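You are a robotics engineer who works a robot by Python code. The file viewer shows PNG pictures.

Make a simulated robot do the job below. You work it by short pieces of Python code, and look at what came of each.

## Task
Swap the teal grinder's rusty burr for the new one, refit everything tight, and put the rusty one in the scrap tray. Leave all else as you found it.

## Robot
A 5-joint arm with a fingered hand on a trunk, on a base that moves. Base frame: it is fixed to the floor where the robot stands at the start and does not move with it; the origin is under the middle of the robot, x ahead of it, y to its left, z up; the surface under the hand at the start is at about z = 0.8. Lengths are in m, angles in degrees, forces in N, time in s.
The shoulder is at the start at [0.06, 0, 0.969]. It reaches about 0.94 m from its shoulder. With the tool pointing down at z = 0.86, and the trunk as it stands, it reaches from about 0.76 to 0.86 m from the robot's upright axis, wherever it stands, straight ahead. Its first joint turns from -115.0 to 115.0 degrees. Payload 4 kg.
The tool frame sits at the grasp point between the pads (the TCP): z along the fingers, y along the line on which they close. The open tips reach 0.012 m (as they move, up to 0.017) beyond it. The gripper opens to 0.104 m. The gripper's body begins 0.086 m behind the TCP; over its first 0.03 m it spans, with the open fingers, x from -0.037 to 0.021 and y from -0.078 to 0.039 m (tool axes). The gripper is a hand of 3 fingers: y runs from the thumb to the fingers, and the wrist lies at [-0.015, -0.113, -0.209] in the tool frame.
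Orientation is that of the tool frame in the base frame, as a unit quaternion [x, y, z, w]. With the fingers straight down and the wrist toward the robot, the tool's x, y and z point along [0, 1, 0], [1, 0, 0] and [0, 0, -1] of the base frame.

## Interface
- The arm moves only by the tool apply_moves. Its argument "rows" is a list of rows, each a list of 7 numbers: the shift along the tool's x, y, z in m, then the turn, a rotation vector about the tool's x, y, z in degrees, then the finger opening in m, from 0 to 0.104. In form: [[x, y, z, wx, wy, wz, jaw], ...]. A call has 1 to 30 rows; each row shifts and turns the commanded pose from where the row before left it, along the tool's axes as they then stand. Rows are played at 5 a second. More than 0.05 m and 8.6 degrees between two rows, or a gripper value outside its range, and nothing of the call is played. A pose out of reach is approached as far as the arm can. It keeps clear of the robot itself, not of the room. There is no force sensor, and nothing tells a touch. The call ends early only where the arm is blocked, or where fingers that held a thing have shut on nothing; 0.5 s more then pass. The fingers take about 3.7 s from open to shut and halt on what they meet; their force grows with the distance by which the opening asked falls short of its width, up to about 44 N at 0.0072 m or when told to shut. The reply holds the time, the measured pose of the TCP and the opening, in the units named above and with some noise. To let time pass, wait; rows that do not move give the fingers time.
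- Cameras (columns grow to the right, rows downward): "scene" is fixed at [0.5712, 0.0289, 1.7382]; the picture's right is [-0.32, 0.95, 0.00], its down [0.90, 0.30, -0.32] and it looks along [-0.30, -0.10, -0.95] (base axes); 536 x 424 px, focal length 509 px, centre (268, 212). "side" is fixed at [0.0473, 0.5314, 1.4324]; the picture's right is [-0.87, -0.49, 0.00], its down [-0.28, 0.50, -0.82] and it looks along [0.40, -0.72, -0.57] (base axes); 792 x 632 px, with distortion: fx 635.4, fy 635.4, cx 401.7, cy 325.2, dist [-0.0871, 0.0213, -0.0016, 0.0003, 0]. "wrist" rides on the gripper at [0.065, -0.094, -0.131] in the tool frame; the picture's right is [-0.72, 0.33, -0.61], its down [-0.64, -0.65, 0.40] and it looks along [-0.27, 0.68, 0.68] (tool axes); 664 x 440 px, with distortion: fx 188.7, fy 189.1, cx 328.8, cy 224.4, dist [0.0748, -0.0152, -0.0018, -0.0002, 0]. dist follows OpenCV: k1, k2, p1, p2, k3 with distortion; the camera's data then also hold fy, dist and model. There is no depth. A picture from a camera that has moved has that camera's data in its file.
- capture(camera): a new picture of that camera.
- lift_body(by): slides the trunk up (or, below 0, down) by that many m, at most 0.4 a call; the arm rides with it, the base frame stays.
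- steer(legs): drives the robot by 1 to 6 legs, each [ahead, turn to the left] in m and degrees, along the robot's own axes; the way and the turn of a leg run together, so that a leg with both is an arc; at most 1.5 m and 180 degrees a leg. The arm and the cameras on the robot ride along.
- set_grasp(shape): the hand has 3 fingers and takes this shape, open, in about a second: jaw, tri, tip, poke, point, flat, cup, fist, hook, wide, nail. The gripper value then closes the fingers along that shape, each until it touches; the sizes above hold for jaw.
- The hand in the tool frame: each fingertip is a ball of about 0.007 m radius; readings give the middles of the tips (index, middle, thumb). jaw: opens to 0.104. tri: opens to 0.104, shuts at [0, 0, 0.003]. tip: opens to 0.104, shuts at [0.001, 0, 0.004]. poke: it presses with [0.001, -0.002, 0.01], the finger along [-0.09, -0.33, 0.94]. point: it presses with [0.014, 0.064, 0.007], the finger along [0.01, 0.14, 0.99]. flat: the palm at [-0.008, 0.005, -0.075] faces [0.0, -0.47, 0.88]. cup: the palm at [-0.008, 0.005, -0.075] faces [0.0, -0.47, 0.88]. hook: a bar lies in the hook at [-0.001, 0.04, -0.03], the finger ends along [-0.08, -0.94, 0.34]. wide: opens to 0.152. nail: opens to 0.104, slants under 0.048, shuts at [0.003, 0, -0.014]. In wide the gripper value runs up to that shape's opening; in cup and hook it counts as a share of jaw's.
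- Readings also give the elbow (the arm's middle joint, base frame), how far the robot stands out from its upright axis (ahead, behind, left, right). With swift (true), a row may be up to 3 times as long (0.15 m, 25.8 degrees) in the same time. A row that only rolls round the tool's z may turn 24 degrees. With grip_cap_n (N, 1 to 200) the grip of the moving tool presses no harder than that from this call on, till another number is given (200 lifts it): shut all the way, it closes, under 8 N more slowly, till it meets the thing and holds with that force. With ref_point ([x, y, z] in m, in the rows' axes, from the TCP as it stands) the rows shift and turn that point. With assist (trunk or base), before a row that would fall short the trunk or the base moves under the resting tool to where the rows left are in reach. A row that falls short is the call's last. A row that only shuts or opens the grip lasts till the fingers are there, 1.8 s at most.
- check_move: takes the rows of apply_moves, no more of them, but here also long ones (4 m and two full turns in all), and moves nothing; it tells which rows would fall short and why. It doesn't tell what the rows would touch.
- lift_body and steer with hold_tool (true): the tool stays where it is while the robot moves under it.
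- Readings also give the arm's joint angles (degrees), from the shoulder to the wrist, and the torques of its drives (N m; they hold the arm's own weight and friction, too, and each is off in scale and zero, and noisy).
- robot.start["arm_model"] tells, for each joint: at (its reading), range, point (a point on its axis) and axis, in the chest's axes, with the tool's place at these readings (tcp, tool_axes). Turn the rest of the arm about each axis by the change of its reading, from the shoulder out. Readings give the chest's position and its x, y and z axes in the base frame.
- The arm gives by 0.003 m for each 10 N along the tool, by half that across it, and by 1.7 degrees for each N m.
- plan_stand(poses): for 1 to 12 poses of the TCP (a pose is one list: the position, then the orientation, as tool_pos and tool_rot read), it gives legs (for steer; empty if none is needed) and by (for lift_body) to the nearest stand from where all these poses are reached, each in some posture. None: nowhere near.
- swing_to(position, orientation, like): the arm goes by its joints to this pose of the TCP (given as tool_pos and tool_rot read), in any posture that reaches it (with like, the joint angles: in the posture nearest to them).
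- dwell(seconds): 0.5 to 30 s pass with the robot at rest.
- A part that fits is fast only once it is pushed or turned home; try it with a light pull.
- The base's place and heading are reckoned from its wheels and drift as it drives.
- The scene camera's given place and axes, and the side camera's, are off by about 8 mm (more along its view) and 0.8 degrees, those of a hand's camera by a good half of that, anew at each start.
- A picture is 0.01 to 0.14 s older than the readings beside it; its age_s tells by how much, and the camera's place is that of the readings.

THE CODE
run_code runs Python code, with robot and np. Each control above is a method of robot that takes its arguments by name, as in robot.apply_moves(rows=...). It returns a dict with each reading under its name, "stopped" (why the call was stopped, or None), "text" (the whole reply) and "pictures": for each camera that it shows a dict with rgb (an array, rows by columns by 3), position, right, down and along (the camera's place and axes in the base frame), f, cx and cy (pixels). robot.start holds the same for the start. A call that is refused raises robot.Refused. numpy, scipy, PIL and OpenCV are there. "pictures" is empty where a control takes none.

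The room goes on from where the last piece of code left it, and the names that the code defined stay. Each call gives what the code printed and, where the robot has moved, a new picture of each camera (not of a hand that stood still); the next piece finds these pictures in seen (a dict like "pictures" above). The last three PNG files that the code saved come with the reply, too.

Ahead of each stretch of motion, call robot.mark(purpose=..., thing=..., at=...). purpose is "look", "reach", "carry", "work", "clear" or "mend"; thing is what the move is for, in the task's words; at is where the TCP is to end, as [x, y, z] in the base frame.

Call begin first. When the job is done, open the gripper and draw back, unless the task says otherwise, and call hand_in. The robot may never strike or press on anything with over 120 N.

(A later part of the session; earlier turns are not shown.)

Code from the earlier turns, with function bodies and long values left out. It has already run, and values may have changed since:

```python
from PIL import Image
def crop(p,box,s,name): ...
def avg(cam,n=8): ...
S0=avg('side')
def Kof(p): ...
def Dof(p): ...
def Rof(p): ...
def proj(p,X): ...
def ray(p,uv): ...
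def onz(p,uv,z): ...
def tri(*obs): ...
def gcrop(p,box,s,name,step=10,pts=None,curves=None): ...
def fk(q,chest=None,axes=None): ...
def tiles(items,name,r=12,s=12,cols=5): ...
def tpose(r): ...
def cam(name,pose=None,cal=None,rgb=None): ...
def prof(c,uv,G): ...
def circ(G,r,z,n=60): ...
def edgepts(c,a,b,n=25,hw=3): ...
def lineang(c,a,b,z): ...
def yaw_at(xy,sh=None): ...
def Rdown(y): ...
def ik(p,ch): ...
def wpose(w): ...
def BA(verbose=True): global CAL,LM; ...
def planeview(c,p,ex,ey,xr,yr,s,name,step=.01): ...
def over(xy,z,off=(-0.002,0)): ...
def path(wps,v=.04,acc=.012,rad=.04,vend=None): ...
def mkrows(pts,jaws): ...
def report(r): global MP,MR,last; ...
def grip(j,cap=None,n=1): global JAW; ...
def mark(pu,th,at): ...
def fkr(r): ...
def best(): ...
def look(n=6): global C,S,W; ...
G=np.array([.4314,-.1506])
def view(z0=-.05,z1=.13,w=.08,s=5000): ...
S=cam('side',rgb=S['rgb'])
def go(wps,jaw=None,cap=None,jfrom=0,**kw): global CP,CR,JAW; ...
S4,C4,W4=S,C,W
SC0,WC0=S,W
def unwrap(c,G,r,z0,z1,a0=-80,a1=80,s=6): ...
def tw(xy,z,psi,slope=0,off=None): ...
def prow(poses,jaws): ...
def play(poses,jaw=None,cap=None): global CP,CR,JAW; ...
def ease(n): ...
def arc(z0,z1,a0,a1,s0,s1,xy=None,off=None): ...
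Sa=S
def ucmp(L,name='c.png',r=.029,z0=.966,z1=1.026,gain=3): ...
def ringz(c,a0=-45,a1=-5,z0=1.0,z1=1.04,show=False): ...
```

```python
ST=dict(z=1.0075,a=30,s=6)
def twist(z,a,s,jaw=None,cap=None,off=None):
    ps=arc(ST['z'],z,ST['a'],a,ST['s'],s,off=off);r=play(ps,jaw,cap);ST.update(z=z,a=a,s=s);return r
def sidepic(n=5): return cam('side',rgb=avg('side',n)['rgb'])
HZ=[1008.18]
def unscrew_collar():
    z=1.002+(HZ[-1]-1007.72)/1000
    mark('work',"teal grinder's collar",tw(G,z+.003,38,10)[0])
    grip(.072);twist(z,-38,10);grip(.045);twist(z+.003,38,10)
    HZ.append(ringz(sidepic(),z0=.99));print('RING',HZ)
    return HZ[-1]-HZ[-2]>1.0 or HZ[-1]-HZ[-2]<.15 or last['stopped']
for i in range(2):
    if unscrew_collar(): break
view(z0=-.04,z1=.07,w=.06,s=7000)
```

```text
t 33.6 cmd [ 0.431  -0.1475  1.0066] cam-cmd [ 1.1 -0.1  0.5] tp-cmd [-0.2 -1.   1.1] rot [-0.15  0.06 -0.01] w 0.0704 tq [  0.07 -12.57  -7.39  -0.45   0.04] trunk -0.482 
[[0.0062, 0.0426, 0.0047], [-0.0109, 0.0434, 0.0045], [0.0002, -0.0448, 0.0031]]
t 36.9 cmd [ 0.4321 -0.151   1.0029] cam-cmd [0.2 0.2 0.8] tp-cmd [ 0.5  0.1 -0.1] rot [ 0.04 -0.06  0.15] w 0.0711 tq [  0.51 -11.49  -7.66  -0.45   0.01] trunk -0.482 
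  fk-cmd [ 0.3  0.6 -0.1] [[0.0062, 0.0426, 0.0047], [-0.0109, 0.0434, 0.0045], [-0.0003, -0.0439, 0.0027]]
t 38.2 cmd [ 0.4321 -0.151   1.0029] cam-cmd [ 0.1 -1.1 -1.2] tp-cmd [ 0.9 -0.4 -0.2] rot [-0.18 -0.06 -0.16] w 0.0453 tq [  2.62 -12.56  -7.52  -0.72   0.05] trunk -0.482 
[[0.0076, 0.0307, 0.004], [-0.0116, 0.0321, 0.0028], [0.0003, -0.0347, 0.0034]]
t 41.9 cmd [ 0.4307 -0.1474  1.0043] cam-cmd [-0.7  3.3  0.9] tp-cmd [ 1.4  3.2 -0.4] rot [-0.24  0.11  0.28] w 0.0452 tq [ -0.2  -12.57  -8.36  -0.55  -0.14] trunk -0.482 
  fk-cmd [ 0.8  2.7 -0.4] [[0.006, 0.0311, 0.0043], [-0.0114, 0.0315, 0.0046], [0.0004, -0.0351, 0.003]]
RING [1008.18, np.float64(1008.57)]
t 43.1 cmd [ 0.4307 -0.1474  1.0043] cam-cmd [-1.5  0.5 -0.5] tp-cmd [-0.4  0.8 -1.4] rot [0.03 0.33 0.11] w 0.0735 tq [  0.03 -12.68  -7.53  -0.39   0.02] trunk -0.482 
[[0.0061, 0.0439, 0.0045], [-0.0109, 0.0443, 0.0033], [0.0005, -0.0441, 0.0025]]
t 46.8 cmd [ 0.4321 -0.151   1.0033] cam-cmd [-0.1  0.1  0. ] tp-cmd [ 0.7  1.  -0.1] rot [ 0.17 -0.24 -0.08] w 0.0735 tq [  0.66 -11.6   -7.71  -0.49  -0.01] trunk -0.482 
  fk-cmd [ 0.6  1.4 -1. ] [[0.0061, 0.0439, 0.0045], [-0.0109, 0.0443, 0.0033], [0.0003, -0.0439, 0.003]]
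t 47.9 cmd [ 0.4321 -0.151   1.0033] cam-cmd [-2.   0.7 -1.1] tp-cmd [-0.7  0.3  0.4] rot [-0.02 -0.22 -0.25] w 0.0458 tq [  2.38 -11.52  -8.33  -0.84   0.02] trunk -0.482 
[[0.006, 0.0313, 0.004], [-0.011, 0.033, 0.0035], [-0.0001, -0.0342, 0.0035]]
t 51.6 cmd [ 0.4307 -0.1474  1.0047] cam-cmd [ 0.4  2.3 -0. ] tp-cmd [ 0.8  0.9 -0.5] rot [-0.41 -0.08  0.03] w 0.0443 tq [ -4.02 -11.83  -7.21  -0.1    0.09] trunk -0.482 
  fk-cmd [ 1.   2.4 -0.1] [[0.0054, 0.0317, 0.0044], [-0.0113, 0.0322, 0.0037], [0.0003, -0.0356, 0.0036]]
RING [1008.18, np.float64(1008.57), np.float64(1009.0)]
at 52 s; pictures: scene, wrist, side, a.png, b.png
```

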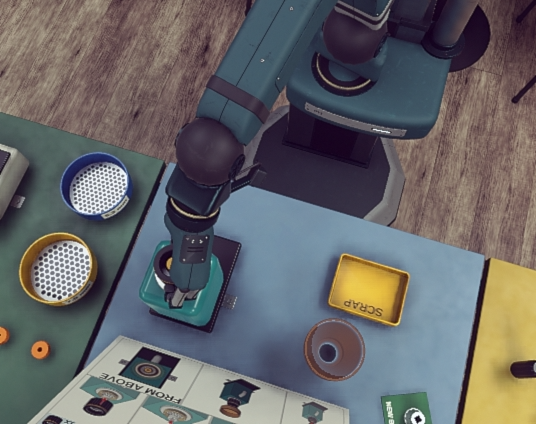

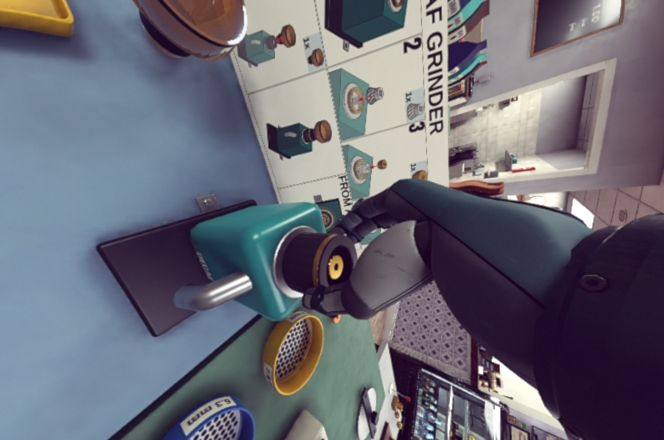

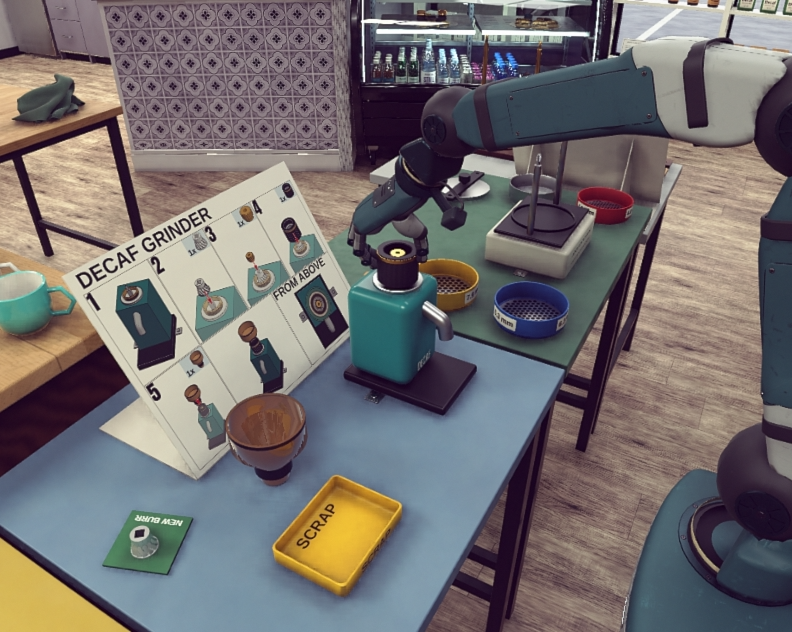

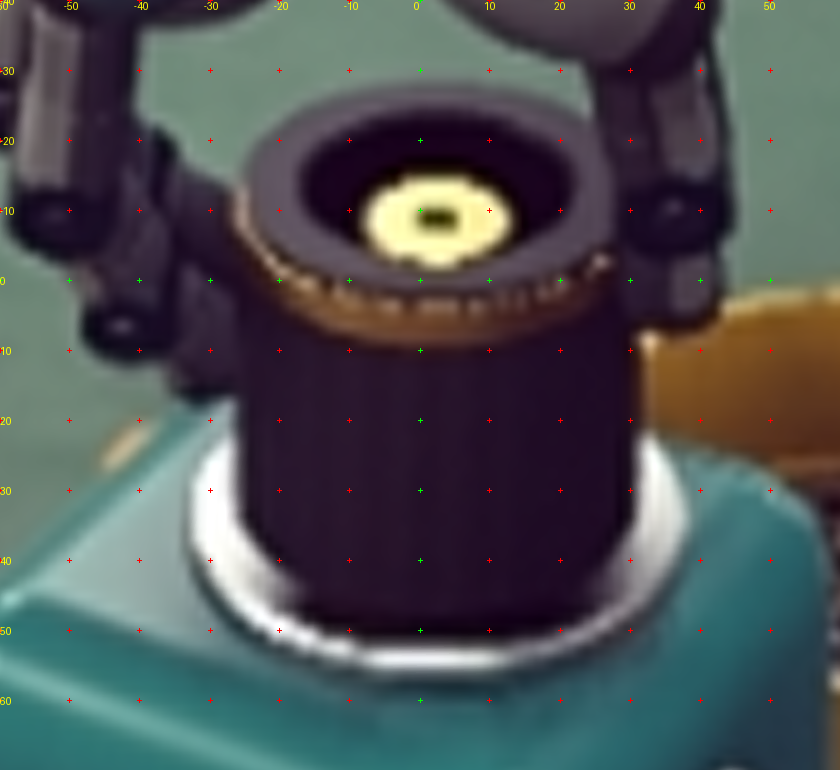

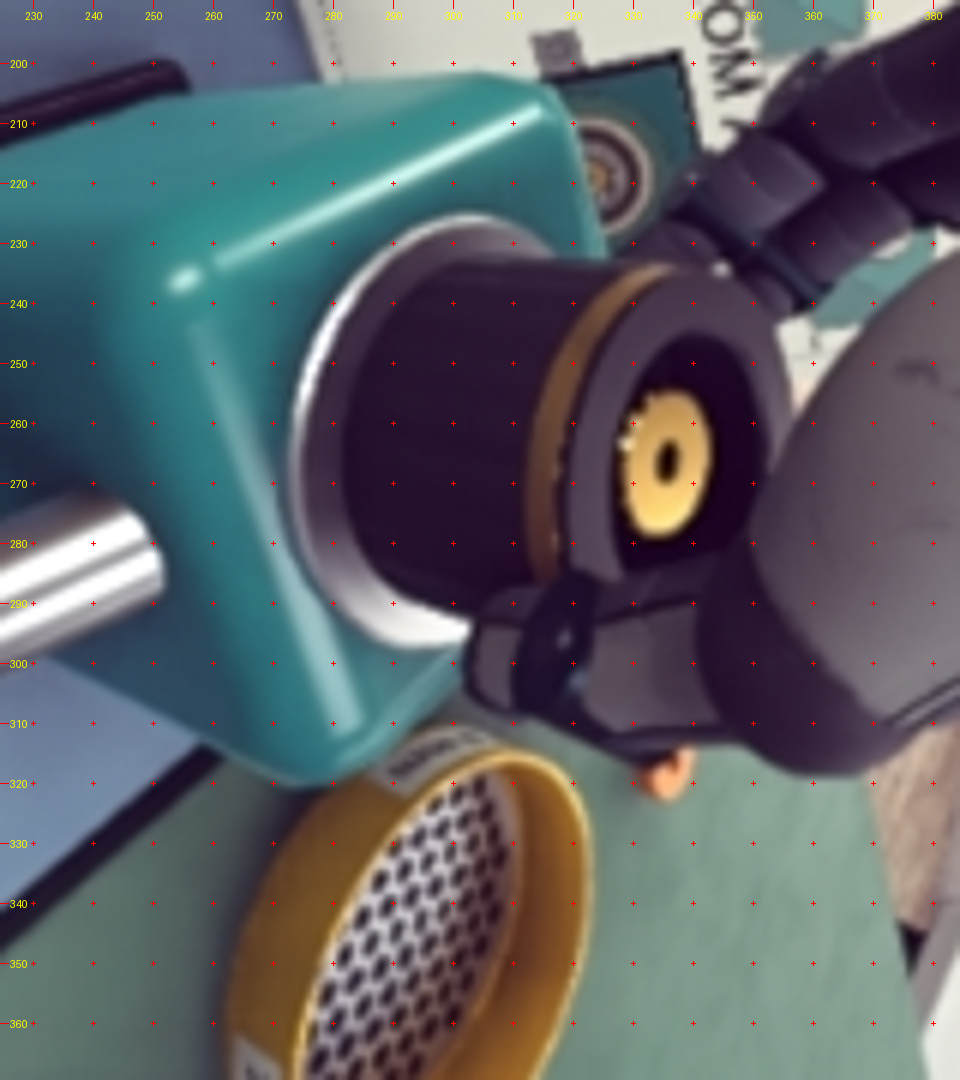

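```python
print(LM['nut'],LM['rim'])
G0=G.copy()
def ringz(c,a0=-45,a1=-5,z0=.99,z1=1.04):
    U=unwrap(cam('side',rgb=c['rgb']),G0,.029,z0,z1,a0,a1,2).astype(float);v=(U[...,0]+U[...,1]-2*U[...,2]).mean(1);z=np.arange(z1,z0,-.0002)
    g=(U[...,0]+U[...,1]).mean(1);i=np.argmax(v);lo=g[i+25:i+35].mean();th=(g[i]+lo)/2;k=i+np.argmax(g[i:]<th)
    return round(float(1000*(z[k]+.0002*(th-g[k])/(g[k-1]-g[k]))),2)
G=np.array([.4316,-.1497])
def unscrew_collar():
    z=1.001+(HZ[-1]-1007.72)/1000
    mark('work',"teal grinder's collar",tw(G,z+.005,43,12)[0])
    grip(.072);twist(z,-43,12);grip(.045);twist(z+.005,43,12)
    HZ.append(ringz(sidepic()));print('RING',HZ)
    return HZ[-1]-HZ[-2]>.7 or HZ[-1]-HZ[-2]<.25 or last['stopped']
for i in range(2):
    if unscrew_collar(): break
view(z0=-.04,z1=.07,w=.06,s=7000)
```

```text
[ 0.4315 -0.1501  1.0113] [ 0.4312 -0.1502  1.0986]
t 52.9 cmd [ 0.4307 -0.1474  1.0047] cam-cmd [-0.2  0.4 -0.6] tp-cmd [ 0.4  1.2 -0.4] rot [-0.03  0.11 -0.13] w 0.0718 tq [  0.1  -12.61  -7.53  -0.4    0.04] trunk -0.482 
[[0.0059, 0.0426, 0.0042], [-0.011, 0.0433, 0.0037], [0.0004, -0.0436, 0.003]]
t 56.6 cmd [ 0.4321 -0.1504  1.0027] cam-cmd [-0.8  1.   0.3] tp-cmd [-0.2  0.7  0.3] rot [ 0.06 -0.04  0.11] w 0.0715 tq [  0.36 -12.13  -7.61  -0.56  -0.04] trunk -0.482 
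  fk-cmd [ 0.7  1.2 -0.2] [[0.0059, 0.0426, 0.0042], [-0.011, 0.0433, 0.0037], [0.0004, -0.0436, 0.003]]
t 57.7 cmd [ 0.4321 -0.1504  1.0027] cam-cmd [ 0.6 -0.2  0. ] tp-cmd [-0.   0.6  0.3] rot [-0.21 -0.05 -0.51] w 0.0469 tq [  3.29 -12.12  -7.17  -0.48   0.04] trunk -0.482 
[[0.0061, 0.0302, 0.0033], [-0.0109, 0.0339, 0.0037], [0.0003, -0.033, 0.0033]]
t 61.8 cmd [ 0.4306 -0.1465  1.0059] cam-cmd [ 0.6  3.  -1.8] tp-cmd [ 0.5  1.3 -1.5] rot [-0.22  0.08 -0.05] w 0.0497 tq [ -0.57 -14.02 -10.26  -1.35  -0.25] trunk -0.482 
  fk-cmd [ 0.1  2.5 -1.7] [[0.0058, 0.0319, 0.0042], [-0.0118, 0.0309, 0.0047], [0.0011, -0.035, 0.0028]]
RING [1008.18, np.float64(1008.57), np.float64(1009.0), 1009.39]
t 62.8 cmd [ 0.4306 -0.1465  1.0059] cam-cmd [0.3 0.8 0.2] tp-cmd [ 1.1  1.5 -1.5] rot [-0.12 -0.07 -0.18] w 0.0719 tq [  0.47 -12.1   -7.56  -0.33   0.01] trunk -0.482 
[[0.0064, 0.0432, 0.0041], [-0.0117, 0.0424, 0.0048], [-0.0004, -0.0467, 0.0026]]
t 66.8 cmd [ 0.4321 -0.1504  1.0031] cam-cmd [-0.8 -0.5  0.6] tp-cmd [-0.   1.4  1. ] rot [-0.01 -0.14 -0.05] w 0.0703 tq [  0.18 -12.    -7.23  -0.56   0.01] trunk -0.482 
  fk-cmd [0.4 0.3 0.3] [[0.0064, 0.0432, 0.0041], [-0.0117, 0.0424, 0.0048], [0.0001, -0.0439, 0.0034]]
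t 67.9 cmd [ 0.4321 -0.1504  1.0031] cam-cmd [-0.3  0.5  0.4] tp-cmd [-0.1  1.5  0.9] rot [-0.24 -0.11 -0.42] w 0.0465 tq [  4.76 -11.26  -7.28  -0.62  -0.01] trunk -0.482 
[[0.0069, 0.0303, 0.004], [-0.011, 0.0343, 0.0041], [0.0015, -0.0338, 0.0025]]
t 72.0 cmd [ 0.4306 -0.1465  1.0063] cam-cmd [ 0.1  3.7 -1.5] tp-cmd [-0.1  2.9 -1.3] rot [-0.46  0.17  0.3 ] w 0.0502 tq [ -0.08 -12.91  -8.82  -0.94  -0.18] trunk -0.482 
  fk-cmd [ 0.4  3.6 -0.7] [[0.0062, 0.0319, 0.0044], [-0.0114, 0.0314, 0.004], [0.0014, -0.0365, 0.0034]]
RING [1008.18, np.float64(1008.57), np.float64(1009.0), 1009.39, 1009.93]
at 72 s; pictures: scene, wrist, side, a.png, b.png
```

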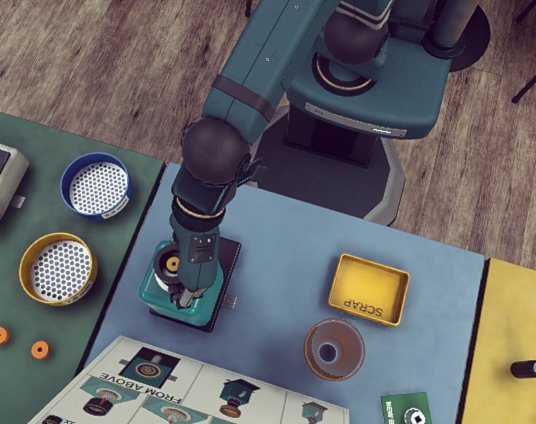

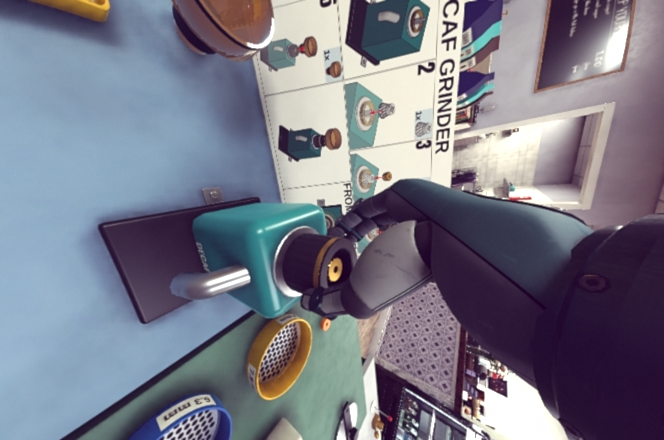

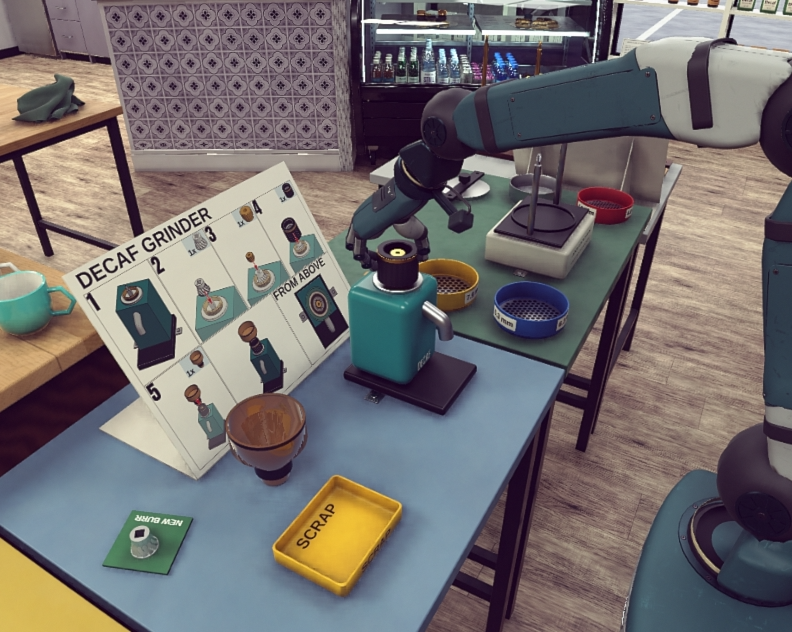

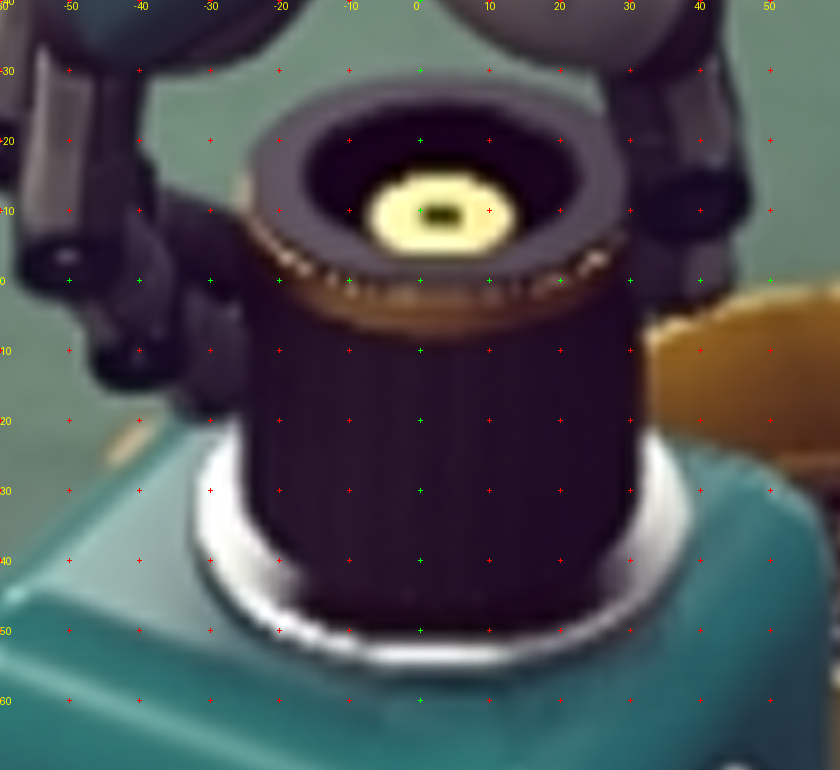

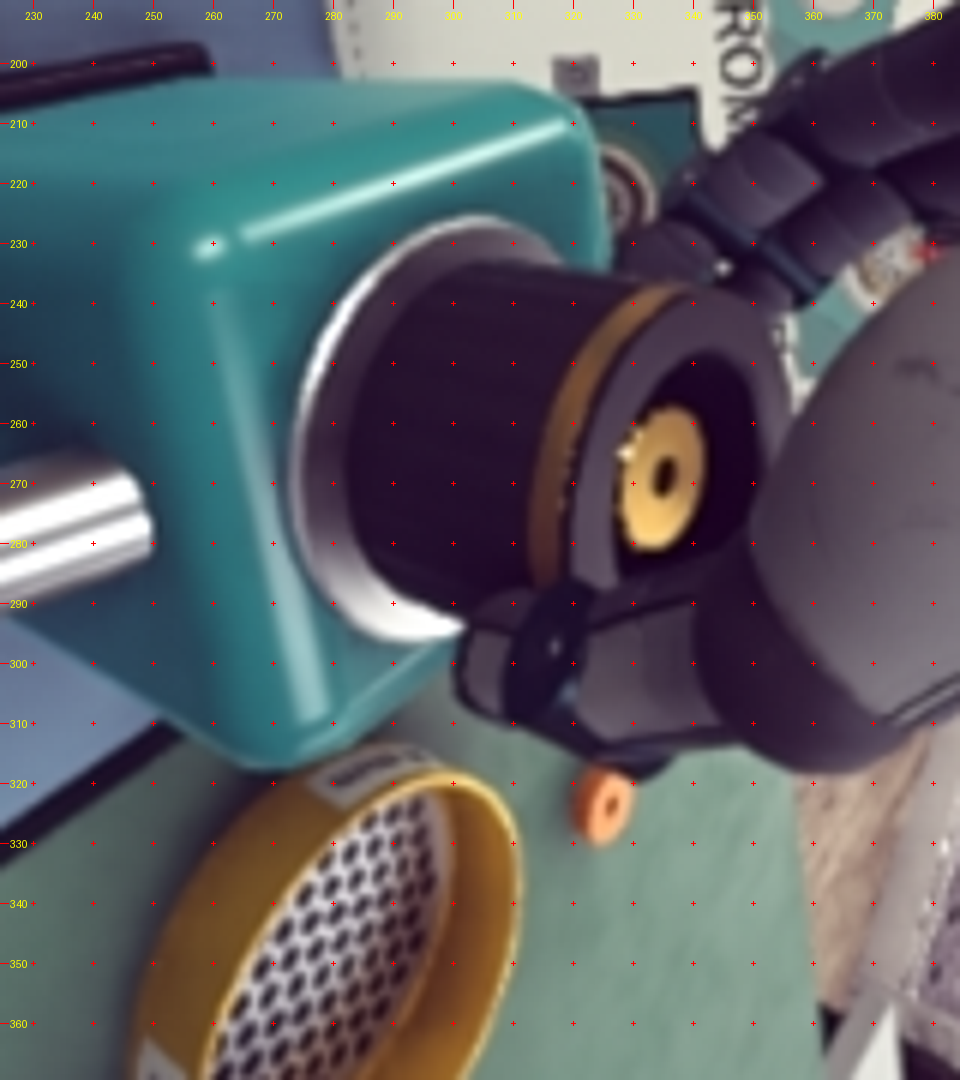

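```python
for i in range(3):
    if unscrew_collar(): break
view(z0=-.04,z1=.07,w=.06,s=7000)
```

```text
t 73.3 cmd [ 0.4306 -0.1465  1.0063] cam-cmd [ 0.5  1.9 -0.9] tp-cmd [-0.4  1.  -0.1] rot [-0.24  0.09  0.15] w 0.0704 tq [  0.06 -12.46  -7.33  -0.39   0.04] trunk -0.482 
[[0.006, 0.0423, 0.0036], [-0.011, 0.0426, 0.0046], [0.0005, -0.0438, 0.0028]]
t 77.2 cmd [ 0.4321 -0.1504  1.0037] cam-cmd [ 0.6 -0.2  0.1] tp-cmd [-0.  -0.3 -0.3] rot [ 0.03  0.01 -0.09] w 0.07 tq [  0.38 -12.15  -7.51  -0.52  -0.07] trunk -0.482 
  fk-cmd [ 0.6  1.3 -1.7] [[0.006, 0.0423, 0.0036], [-0.011, 0.0426, 0.0046], [0.0005, -0.0438, 0.0028]]
t 78.3 cmd [ 0.4321 -0.1504  1.0037] cam-cmd [-1.  -0.8  0.3] tp-cmd [-0.3 -0.3 -0.1] rot [-0.08 -0.19 -0.25] w 0.0467 tq [  2.22 -11.41  -7.71  -0.57   0.02] trunk -0.482 
[[0.0055, 0.0319, 0.0039], [-0.0111, 0.0339, 0.004], [0.0001, -0.0339, 0.0027]]
t 82.4 cmd [ 0.4306 -0.1465  1.0069] cam-cmd [ 0.7  2.5 -1.1] tp-cmd [ 0.7  1.6 -1.1] rot [-0.48 -0.14 -0.02] w 0.0504 tq [ -2.7  -12.77  -8.34  -0.85   0.  ] trunk -0.482 
  fk-cmd [ 1.5  2.1 -1.7] [[0.005, 0.0312, 0.0042], [-0.0113, 0.0319, 0.0036], [0.0022, -0.0368, 0.003]]
RING [1008.18, np.float64(1008.57), np.float64(1009.0), 1009.39, 1009.93, 1010.41]
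t 83.4 cmd [ 0.4306 -0.1465  1.0069] cam-cmd [ 1.1  0.7 -0.7] tp-cmd [0.7 1.1 0.3] rot [-0.16 -0.06 -0.09] w 0.0743 tq [  0.57 -12.13  -7.62  -0.34   0.02] trunk -0.482 
[[0.0065, 0.0434, 0.0038], [-0.0117, 0.0431, 0.0037], [0.0, -0.0448, 0.0027]]
t 87.4 cmd [ 0.4321 -0.1504  1.0041] cam-cmd [-0.7 -2.2  0.5] tp-cmd [0.4 0.9 0.4] rot [ 0.08 -0.13 -0.03] w 0.0737 tq [ -0.17 -11.84  -7.2   -0.43   0.  ] trunk -0.482 
  fk-cmd [0.7 0.2 0.5] [[0.0065, 0.0434, 0.0038], [-0.0117, 0.0431, 0.0037], [0.0, -0.0448, 0.0027]]
t 88.7 cmd [ 0.4321 -0.1504  1.0041] cam-cmd [ 0.5 -1.6 -0.2] tp-cmd [-0.7 -0.3 -1.5] rot [-0.1  -0.32 -0.41] w 0.0452 tq [  2.91 -12.23  -7.22  -0.42   0.  ] trunk -0.482 
[[0.007, 0.0315, 0.005], [-0.011, 0.0339, 0.0043], [0.0006, -0.0348, 0.0023]]
t 92.8 cmd [ 0.4306 -0.1465  1.0074] cam-cmd [ 0.7  2.9 -0.5] tp-cmd [ 1.1  2.2 -0.3] rot [-0.34 -0.03  0.03] w 0.0488 tq [ -0.19 -14.94 -10.06  -1.39  -0.22] trunk -0.482 
  fk-cmd [ 1.2  2.3 -0.9] [[0.007, 0.0315, 0.005], [-0.0106, 0.0304, 0.0038], [0.0014, -0.0359, 0.0025]]
RING [1008.18, np.float64(1008.57), np.float64(1009.0), 1009.39, 1009.93, 1010.41, 1010.75]
t 94.0 cmd [ 0.4306 -0.1465  1.0074] cam-cmd [ 0.1  0.2 -0.4] tp-cmd [ 0.4  0.9 -0.7] rot [-0.13 -0.03 -0.02] w 0.0744 tq [ -0.1  -12.29  -7.67  -0.34   0.04] trunk -0.482 
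[[0.0066, 0.0429, 0.0041], [-0.011, 0.0431, 0.0032], [0.0001, -0.0455, 0.0034]]
t 98.1 cmd [ 0.4321 -0.1504  1.0045] cam-cmd [ 0.7 -0.8 -0.8] tp-cmd [ 1.3  1.1 -1.9] rot [ 0.03 -0.15 -0.07] w 0.0738 tq [  0.38 -11.58  -7.74  -0.4   -0.04] trunk -0.482 
  fk-cmd [ 1.1  0.1 -0.6] [[0.0066, 0.0429, 0.0041], [-0.011, 0.0431, 0.0032], [-0.0001, -0.044, 0.0025]]
t 99.4 cmd [ 0.4321 -0.1504  1.0045] cam-cmd [ 0.4 -1.6 -0.2] tp-cmd [ 1.2  0.6 -1.9] rot [-0.31 -0.16 -0.52] w 0.0457 tq [  6.25 -11.72  -6.52  -0.2   -0.02] trunk -0.482 
[[0.0072, 0.0301, 0.0041], [-0.0107, 0.0326, 0.0041], [0.0003, -0.0352, 0.0032]]
t 103.5 cmd [ 0.4306 -0.1465  1.0077] cam-cmd [ 0.2  2.8 -1.2] tp-cmd [ 0.3  2.4 -1. ] rot [-0.32  0.07  0.06] w 0.0484 tq [ -0.72 -15.02 -10.12  -1.33  -0.21] trunk -0.482 
  fk-cmd [ 1.2  3.3 -0.8] [[0.0053, 0.031, 0.0037], [-0.011, 0.0302, 0.0046], [0.0015, -0.0358, 0.0028]]
RING [1008.18, np.float64(1008.57), np.float64(1009.0), 1009.39, 1009.93, 1010.41, 1010.75, 1011.35]
at 103 s; pictures: scene, wrist, side, a.png, b.png
```

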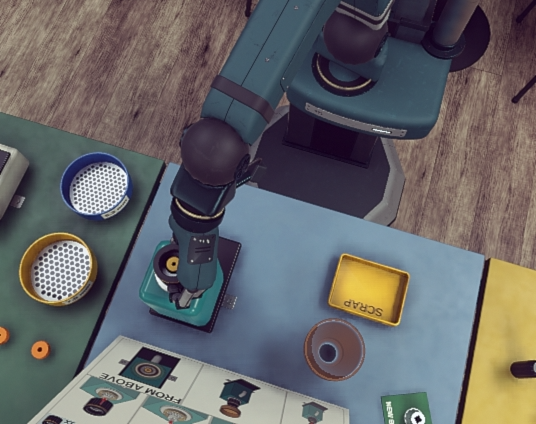

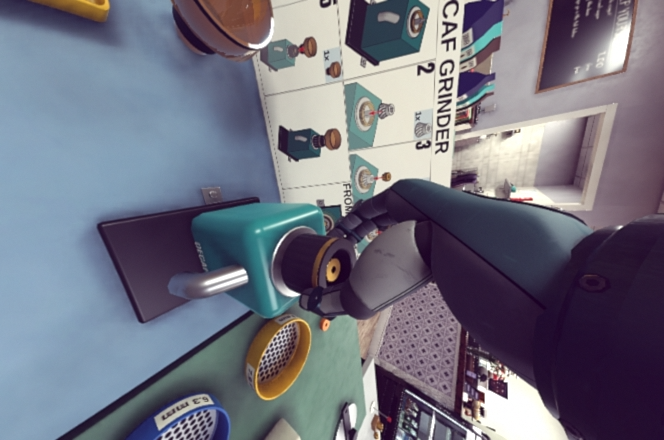

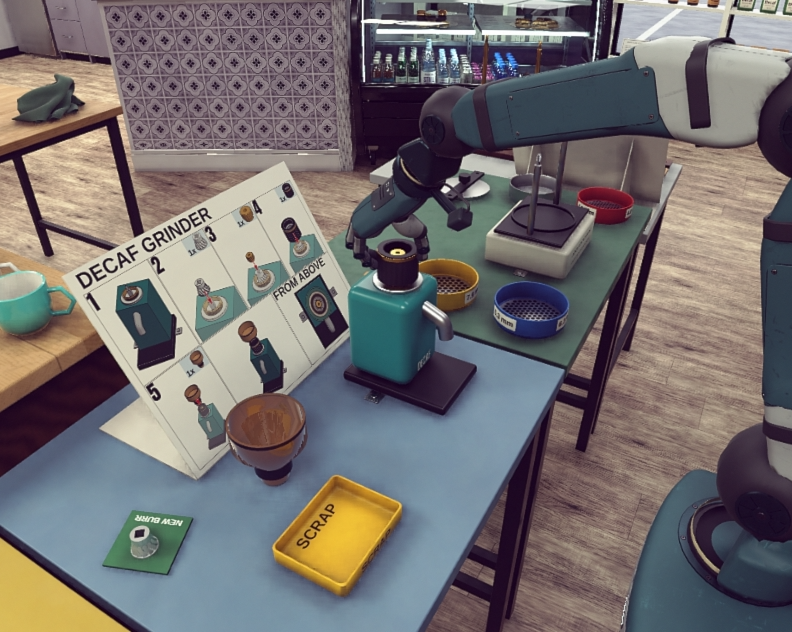

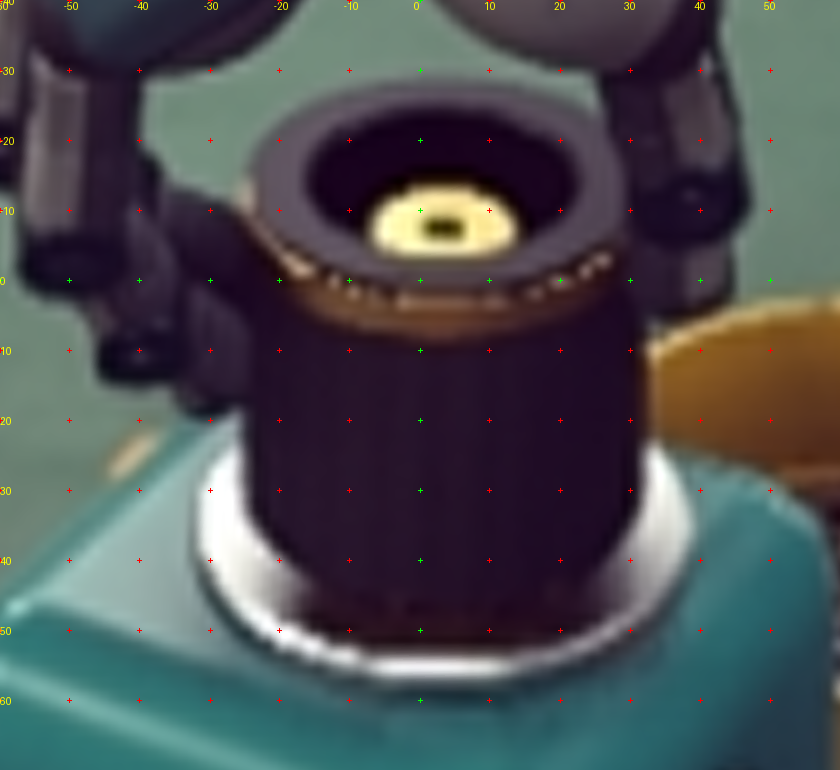

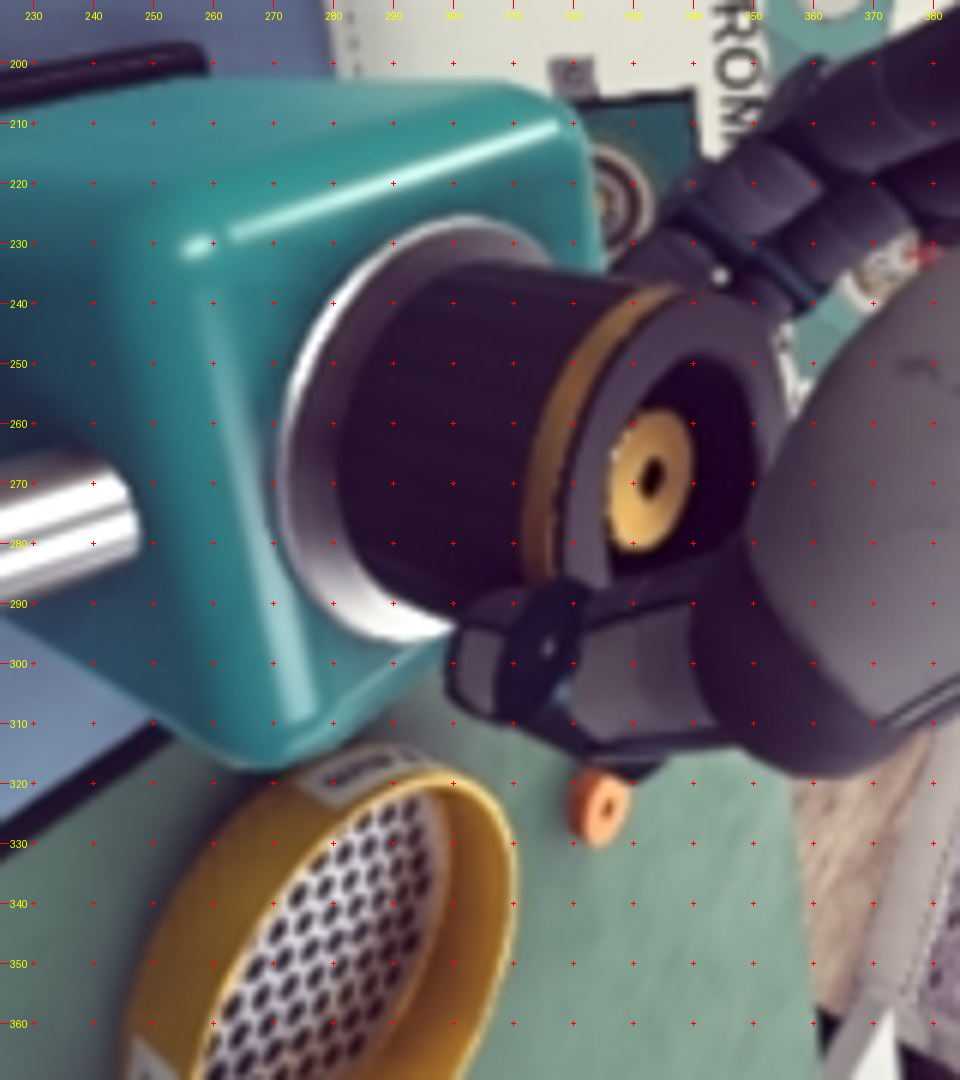

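```python
for i in range(2):
    if unscrew_collar(): break
view(z0=-.04,z1=.07,w=.06,s=7000)
```

```text
t 104.5 cmd [ 0.4306 -0.1465  1.0077] cam-cmd [-0.7  0.3 -0.1] tp-cmd [ 0.   1.5 -0.3] rot [-0.17 -0.04 -0.  ] w 0.0753 tq [  0.34 -12.78  -7.32  -0.33   0.01] trunk -0.482 
[[0.0053, 0.0435, 0.0037], [-0.011, 0.0426, 0.0038], [0.001, -0.0451, 0.0032]]
t 108.6 cmd [ 0.4321 -0.1504  1.0051] cam-cmd [-0.  -1.5  0.6] tp-cmd [ 1.6 -0.4  1.1] rot [ 0.09 -0.09  0.03] w 0.0746 tq [  0.5  -11.35  -7.71  -0.42  -0.04] trunk -0.482 
  fk-cmd [1.3 0.  0.4] [[0.0053, 0.0435, 0.0037], [-0.011, 0.0426, 0.0038], [0.0014, -0.0434, 0.0032]]
t 109.9 cmd [ 0.4321 -0.1504  1.0051] cam-cmd [-0.  -1.7 -0.1] tp-cmd [ 1.3 -0.9  0.8] rot [-0.18 -0.15 -0.12] w 0.0447 tq [  1.96 -11.91  -7.43  -0.51   0.01] trunk -0.482 
[[0.0064, 0.0292, 0.0033], [-0.0107, 0.0322, 0.004], [-0.0002, -0.0356, 0.0031]]
t 114.0 cmd [ 0.4306 -0.1465  1.0083] cam-cmd [ 1.6  2.1 -0.7] tp-cmd [ 1.9  1.5 -1.8] rot [-0.41 -0.09 -0.07] w 0.0504 tq [ -2.14 -13.63  -8.04  -0.32  -0.02] trunk -0.482 
  fk-cmd [ 2.6  1.8 -0.9] [[0.0047, 0.0299, 0.0042], [-0.0093, 0.0298, 0.0038], [-0.0001, -0.0381, 0.0023]]
RING [1008.18, np.float64(1008.57), np.float64(1009.0), 1009.39, 1009.93, 1010.41, 1010.75, 1011.35, 1011.83]
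t 115.0 cmd [ 0.4306 -0.1465  1.0083] cam-cmd [0.7 0.5 0.9] tp-cmd [1.4 0.3 0.3] rot [ 0.01  0.06 -0.25] w 0.0746 tq [  0.55 -12.11  -7.71  -0.33   0.04] trunk -0.482 
[[0.0059, 0.0435, 0.0038], [-0.0111, 0.044, 0.0039], [0.0001, -0.0449, 0.0033]]
t 119.2 cmd [ 0.4321 -0.1504  1.0056] cam-cmd [ 0.2 -2.3  1. ] tp-cmd [ 0.5 -1.   0.8] rot [ 0.06 -0.3   0.03] w 0.0738 tq [  0.31 -12.18  -7.62  -0.44  -0.05] trunk -0.482 
  fk-cmd [ 1.6 -0.1  0.2] [[0.0059, 0.0435, 0.0038], [-0.0111, 0.044, 0.0039], [-0.0001, -0.0443, 0.0025]]
t 120.5 cmd [ 0.4321 -0.1504  1.0056] cam-cmd [-0.  -2.6 -0.1] tp-cmd [ 0.5 -1.3  0.3] rot [-0.08 -0.26 -0.23] w 0.0444 tq [  3.6  -11.09  -7.29  -0.26   0.02] trunk -0.482 
[[0.0075, 0.0298, 0.0045], [-0.0111, 0.0333, 0.0042], [0.0008, -0.0349, 0.0025]]
t 124.6 cmd [ 0.4306 -0.1465  1.0088] cam-cmd [-0.3  3.  -0.3] tp-cmd [ 1.   3.4 -0.7] rot [-0.12  0.16 -0.21] w 0.0486 tq [  2.83 -13.59  -8.09  -0.63  -0.25] trunk -0.482 
  fk-cmd [ 1.7  3.  -0.9] [[0.007, 0.0313, 0.0035], [-0.0112, 0.0306, 0.0039], [0.0008, -0.0349, 0.0025]]
RING [1008.18, np.float64(1008.57), np.float64(1009.0), 1009.39, 1009.93, 1010.41, 1010.75, 1011.35, 1011.83, 1012.66]
at 125 s; pictures: scene, wrist, side, a.png, b.png
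```

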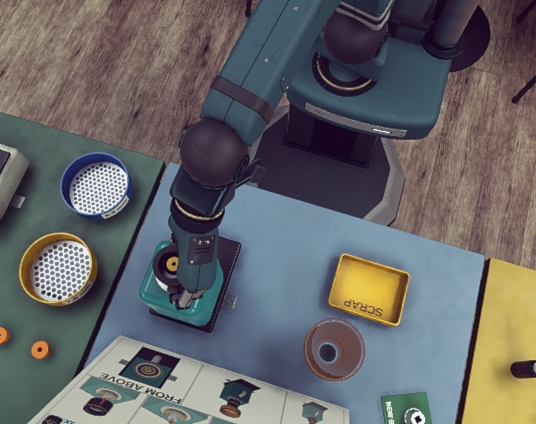

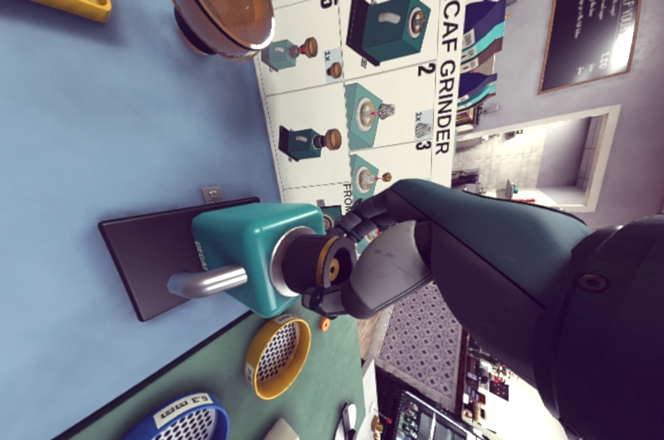

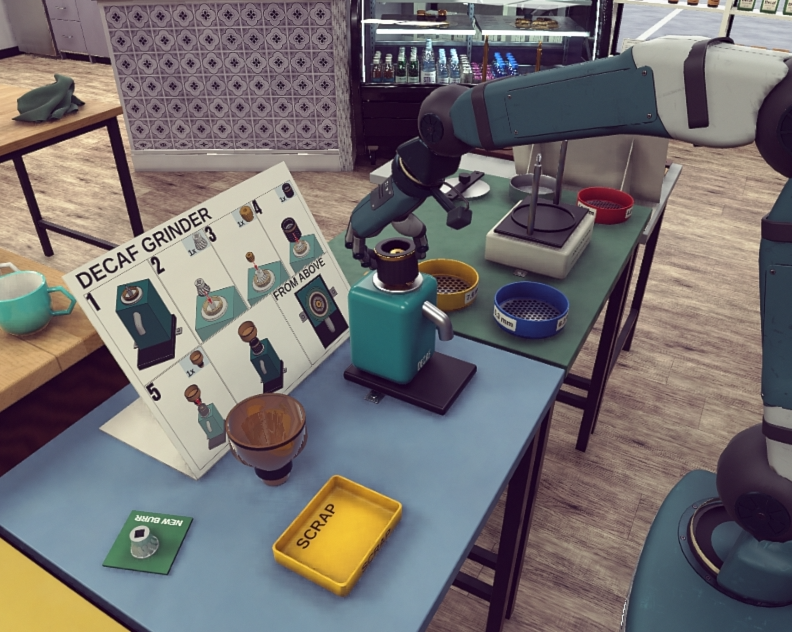

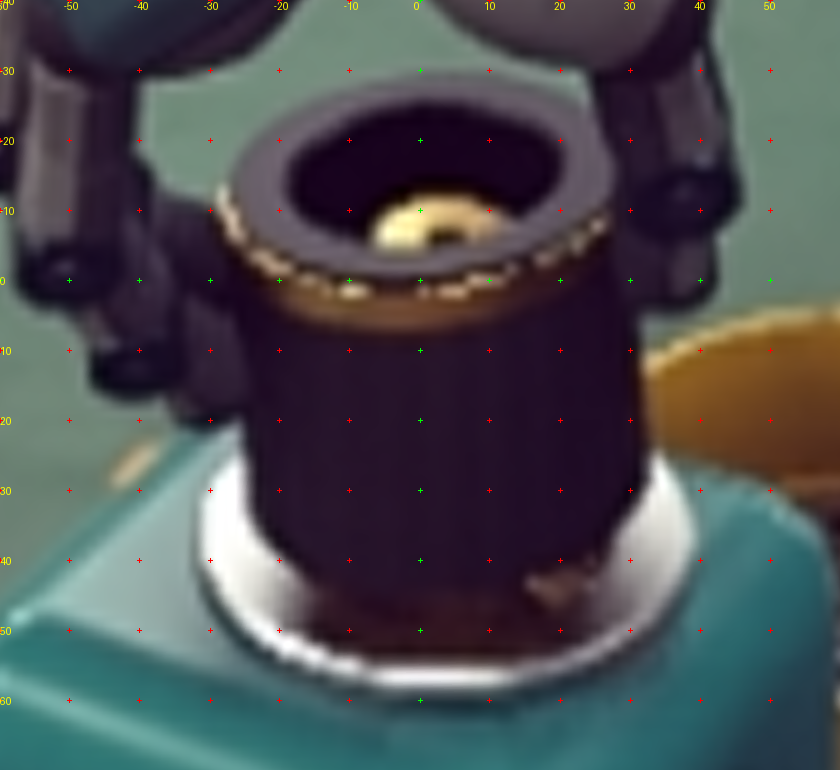

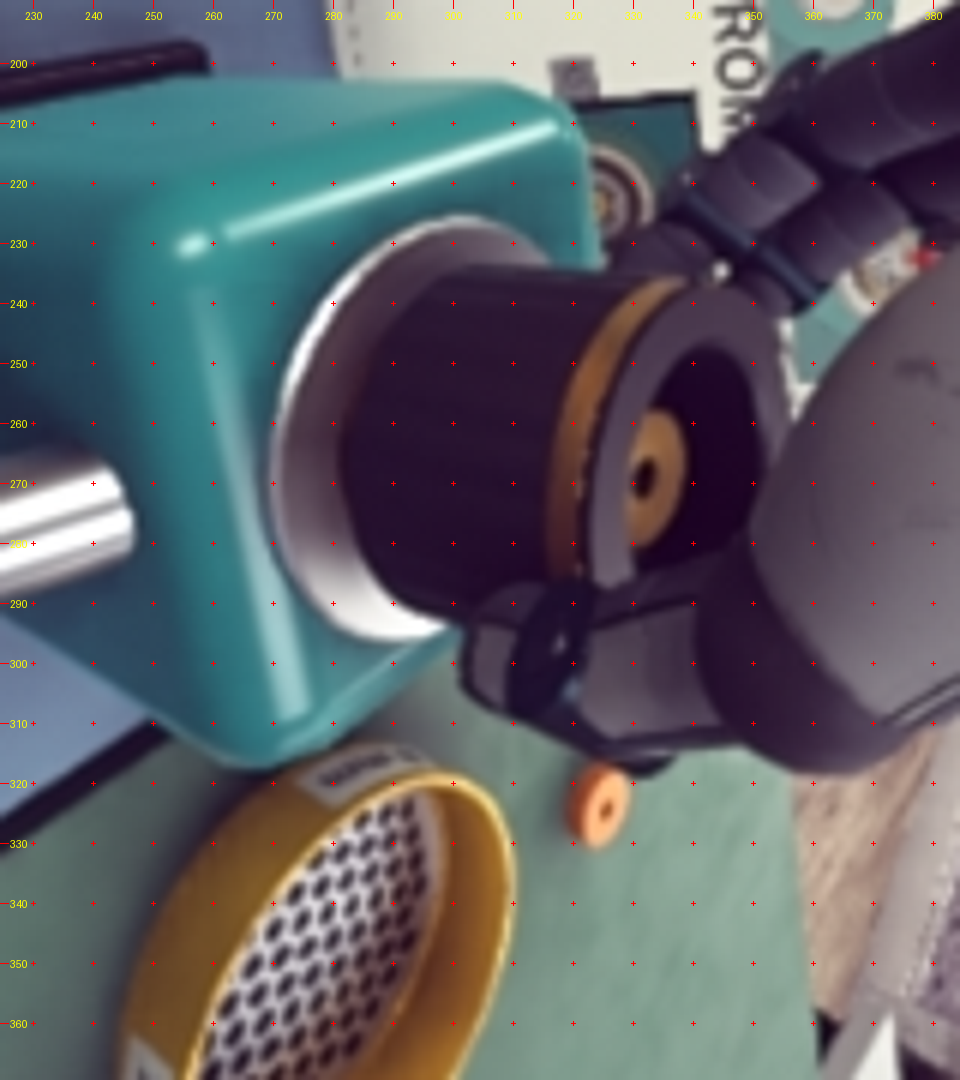

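```python
PC=np.array([.335,-.005])
print(robot.check_move(rows=prow([tw(G,1.06,43,12),tw(PC,1.06,43,12),tw(PC,.83,43,12)],[.045]*3)[0])['text'])
mark('carry',"teal grinder's collar",tw(PC,.833,43,12)[0])
z=ST['z']
play([tw(G,z+d,43,12) for d in (.003,.007,.012,.018,.025,.033,.042,.05,.055)]);ST['z']=z+.055
view(z0=-.04,z1=.12,w=.06,s=7000)
```

```text
every row is in reach
fingertips at the last pose, as now bent (base frame): [[0.353, 0.02, 0.816], [0.365, 0.009, 0.823], [0.308, -0.025, 0.833]]
t 126.9 cmd [ 0.4306 -0.1465  1.0638] cam-cmd [1.9 0.4 1.1] tp-cmd [ 0.3 -0.3  0. ] rot [ 0.02 -0.   -0.13] w 0.0481 tq [  0.32 -12.9   -8.78  -0.56  -0.03] trunk -0.482 
  fk-cmd [0.9 0.3 0.3] [[0.0054, 0.0295, 0.0041], [-0.0112, 0.0306, 0.0039], [0.0001, -0.0353, 0.0031]]
at 127 s; pictures: scene, wrist, side, a.png, b.png
```

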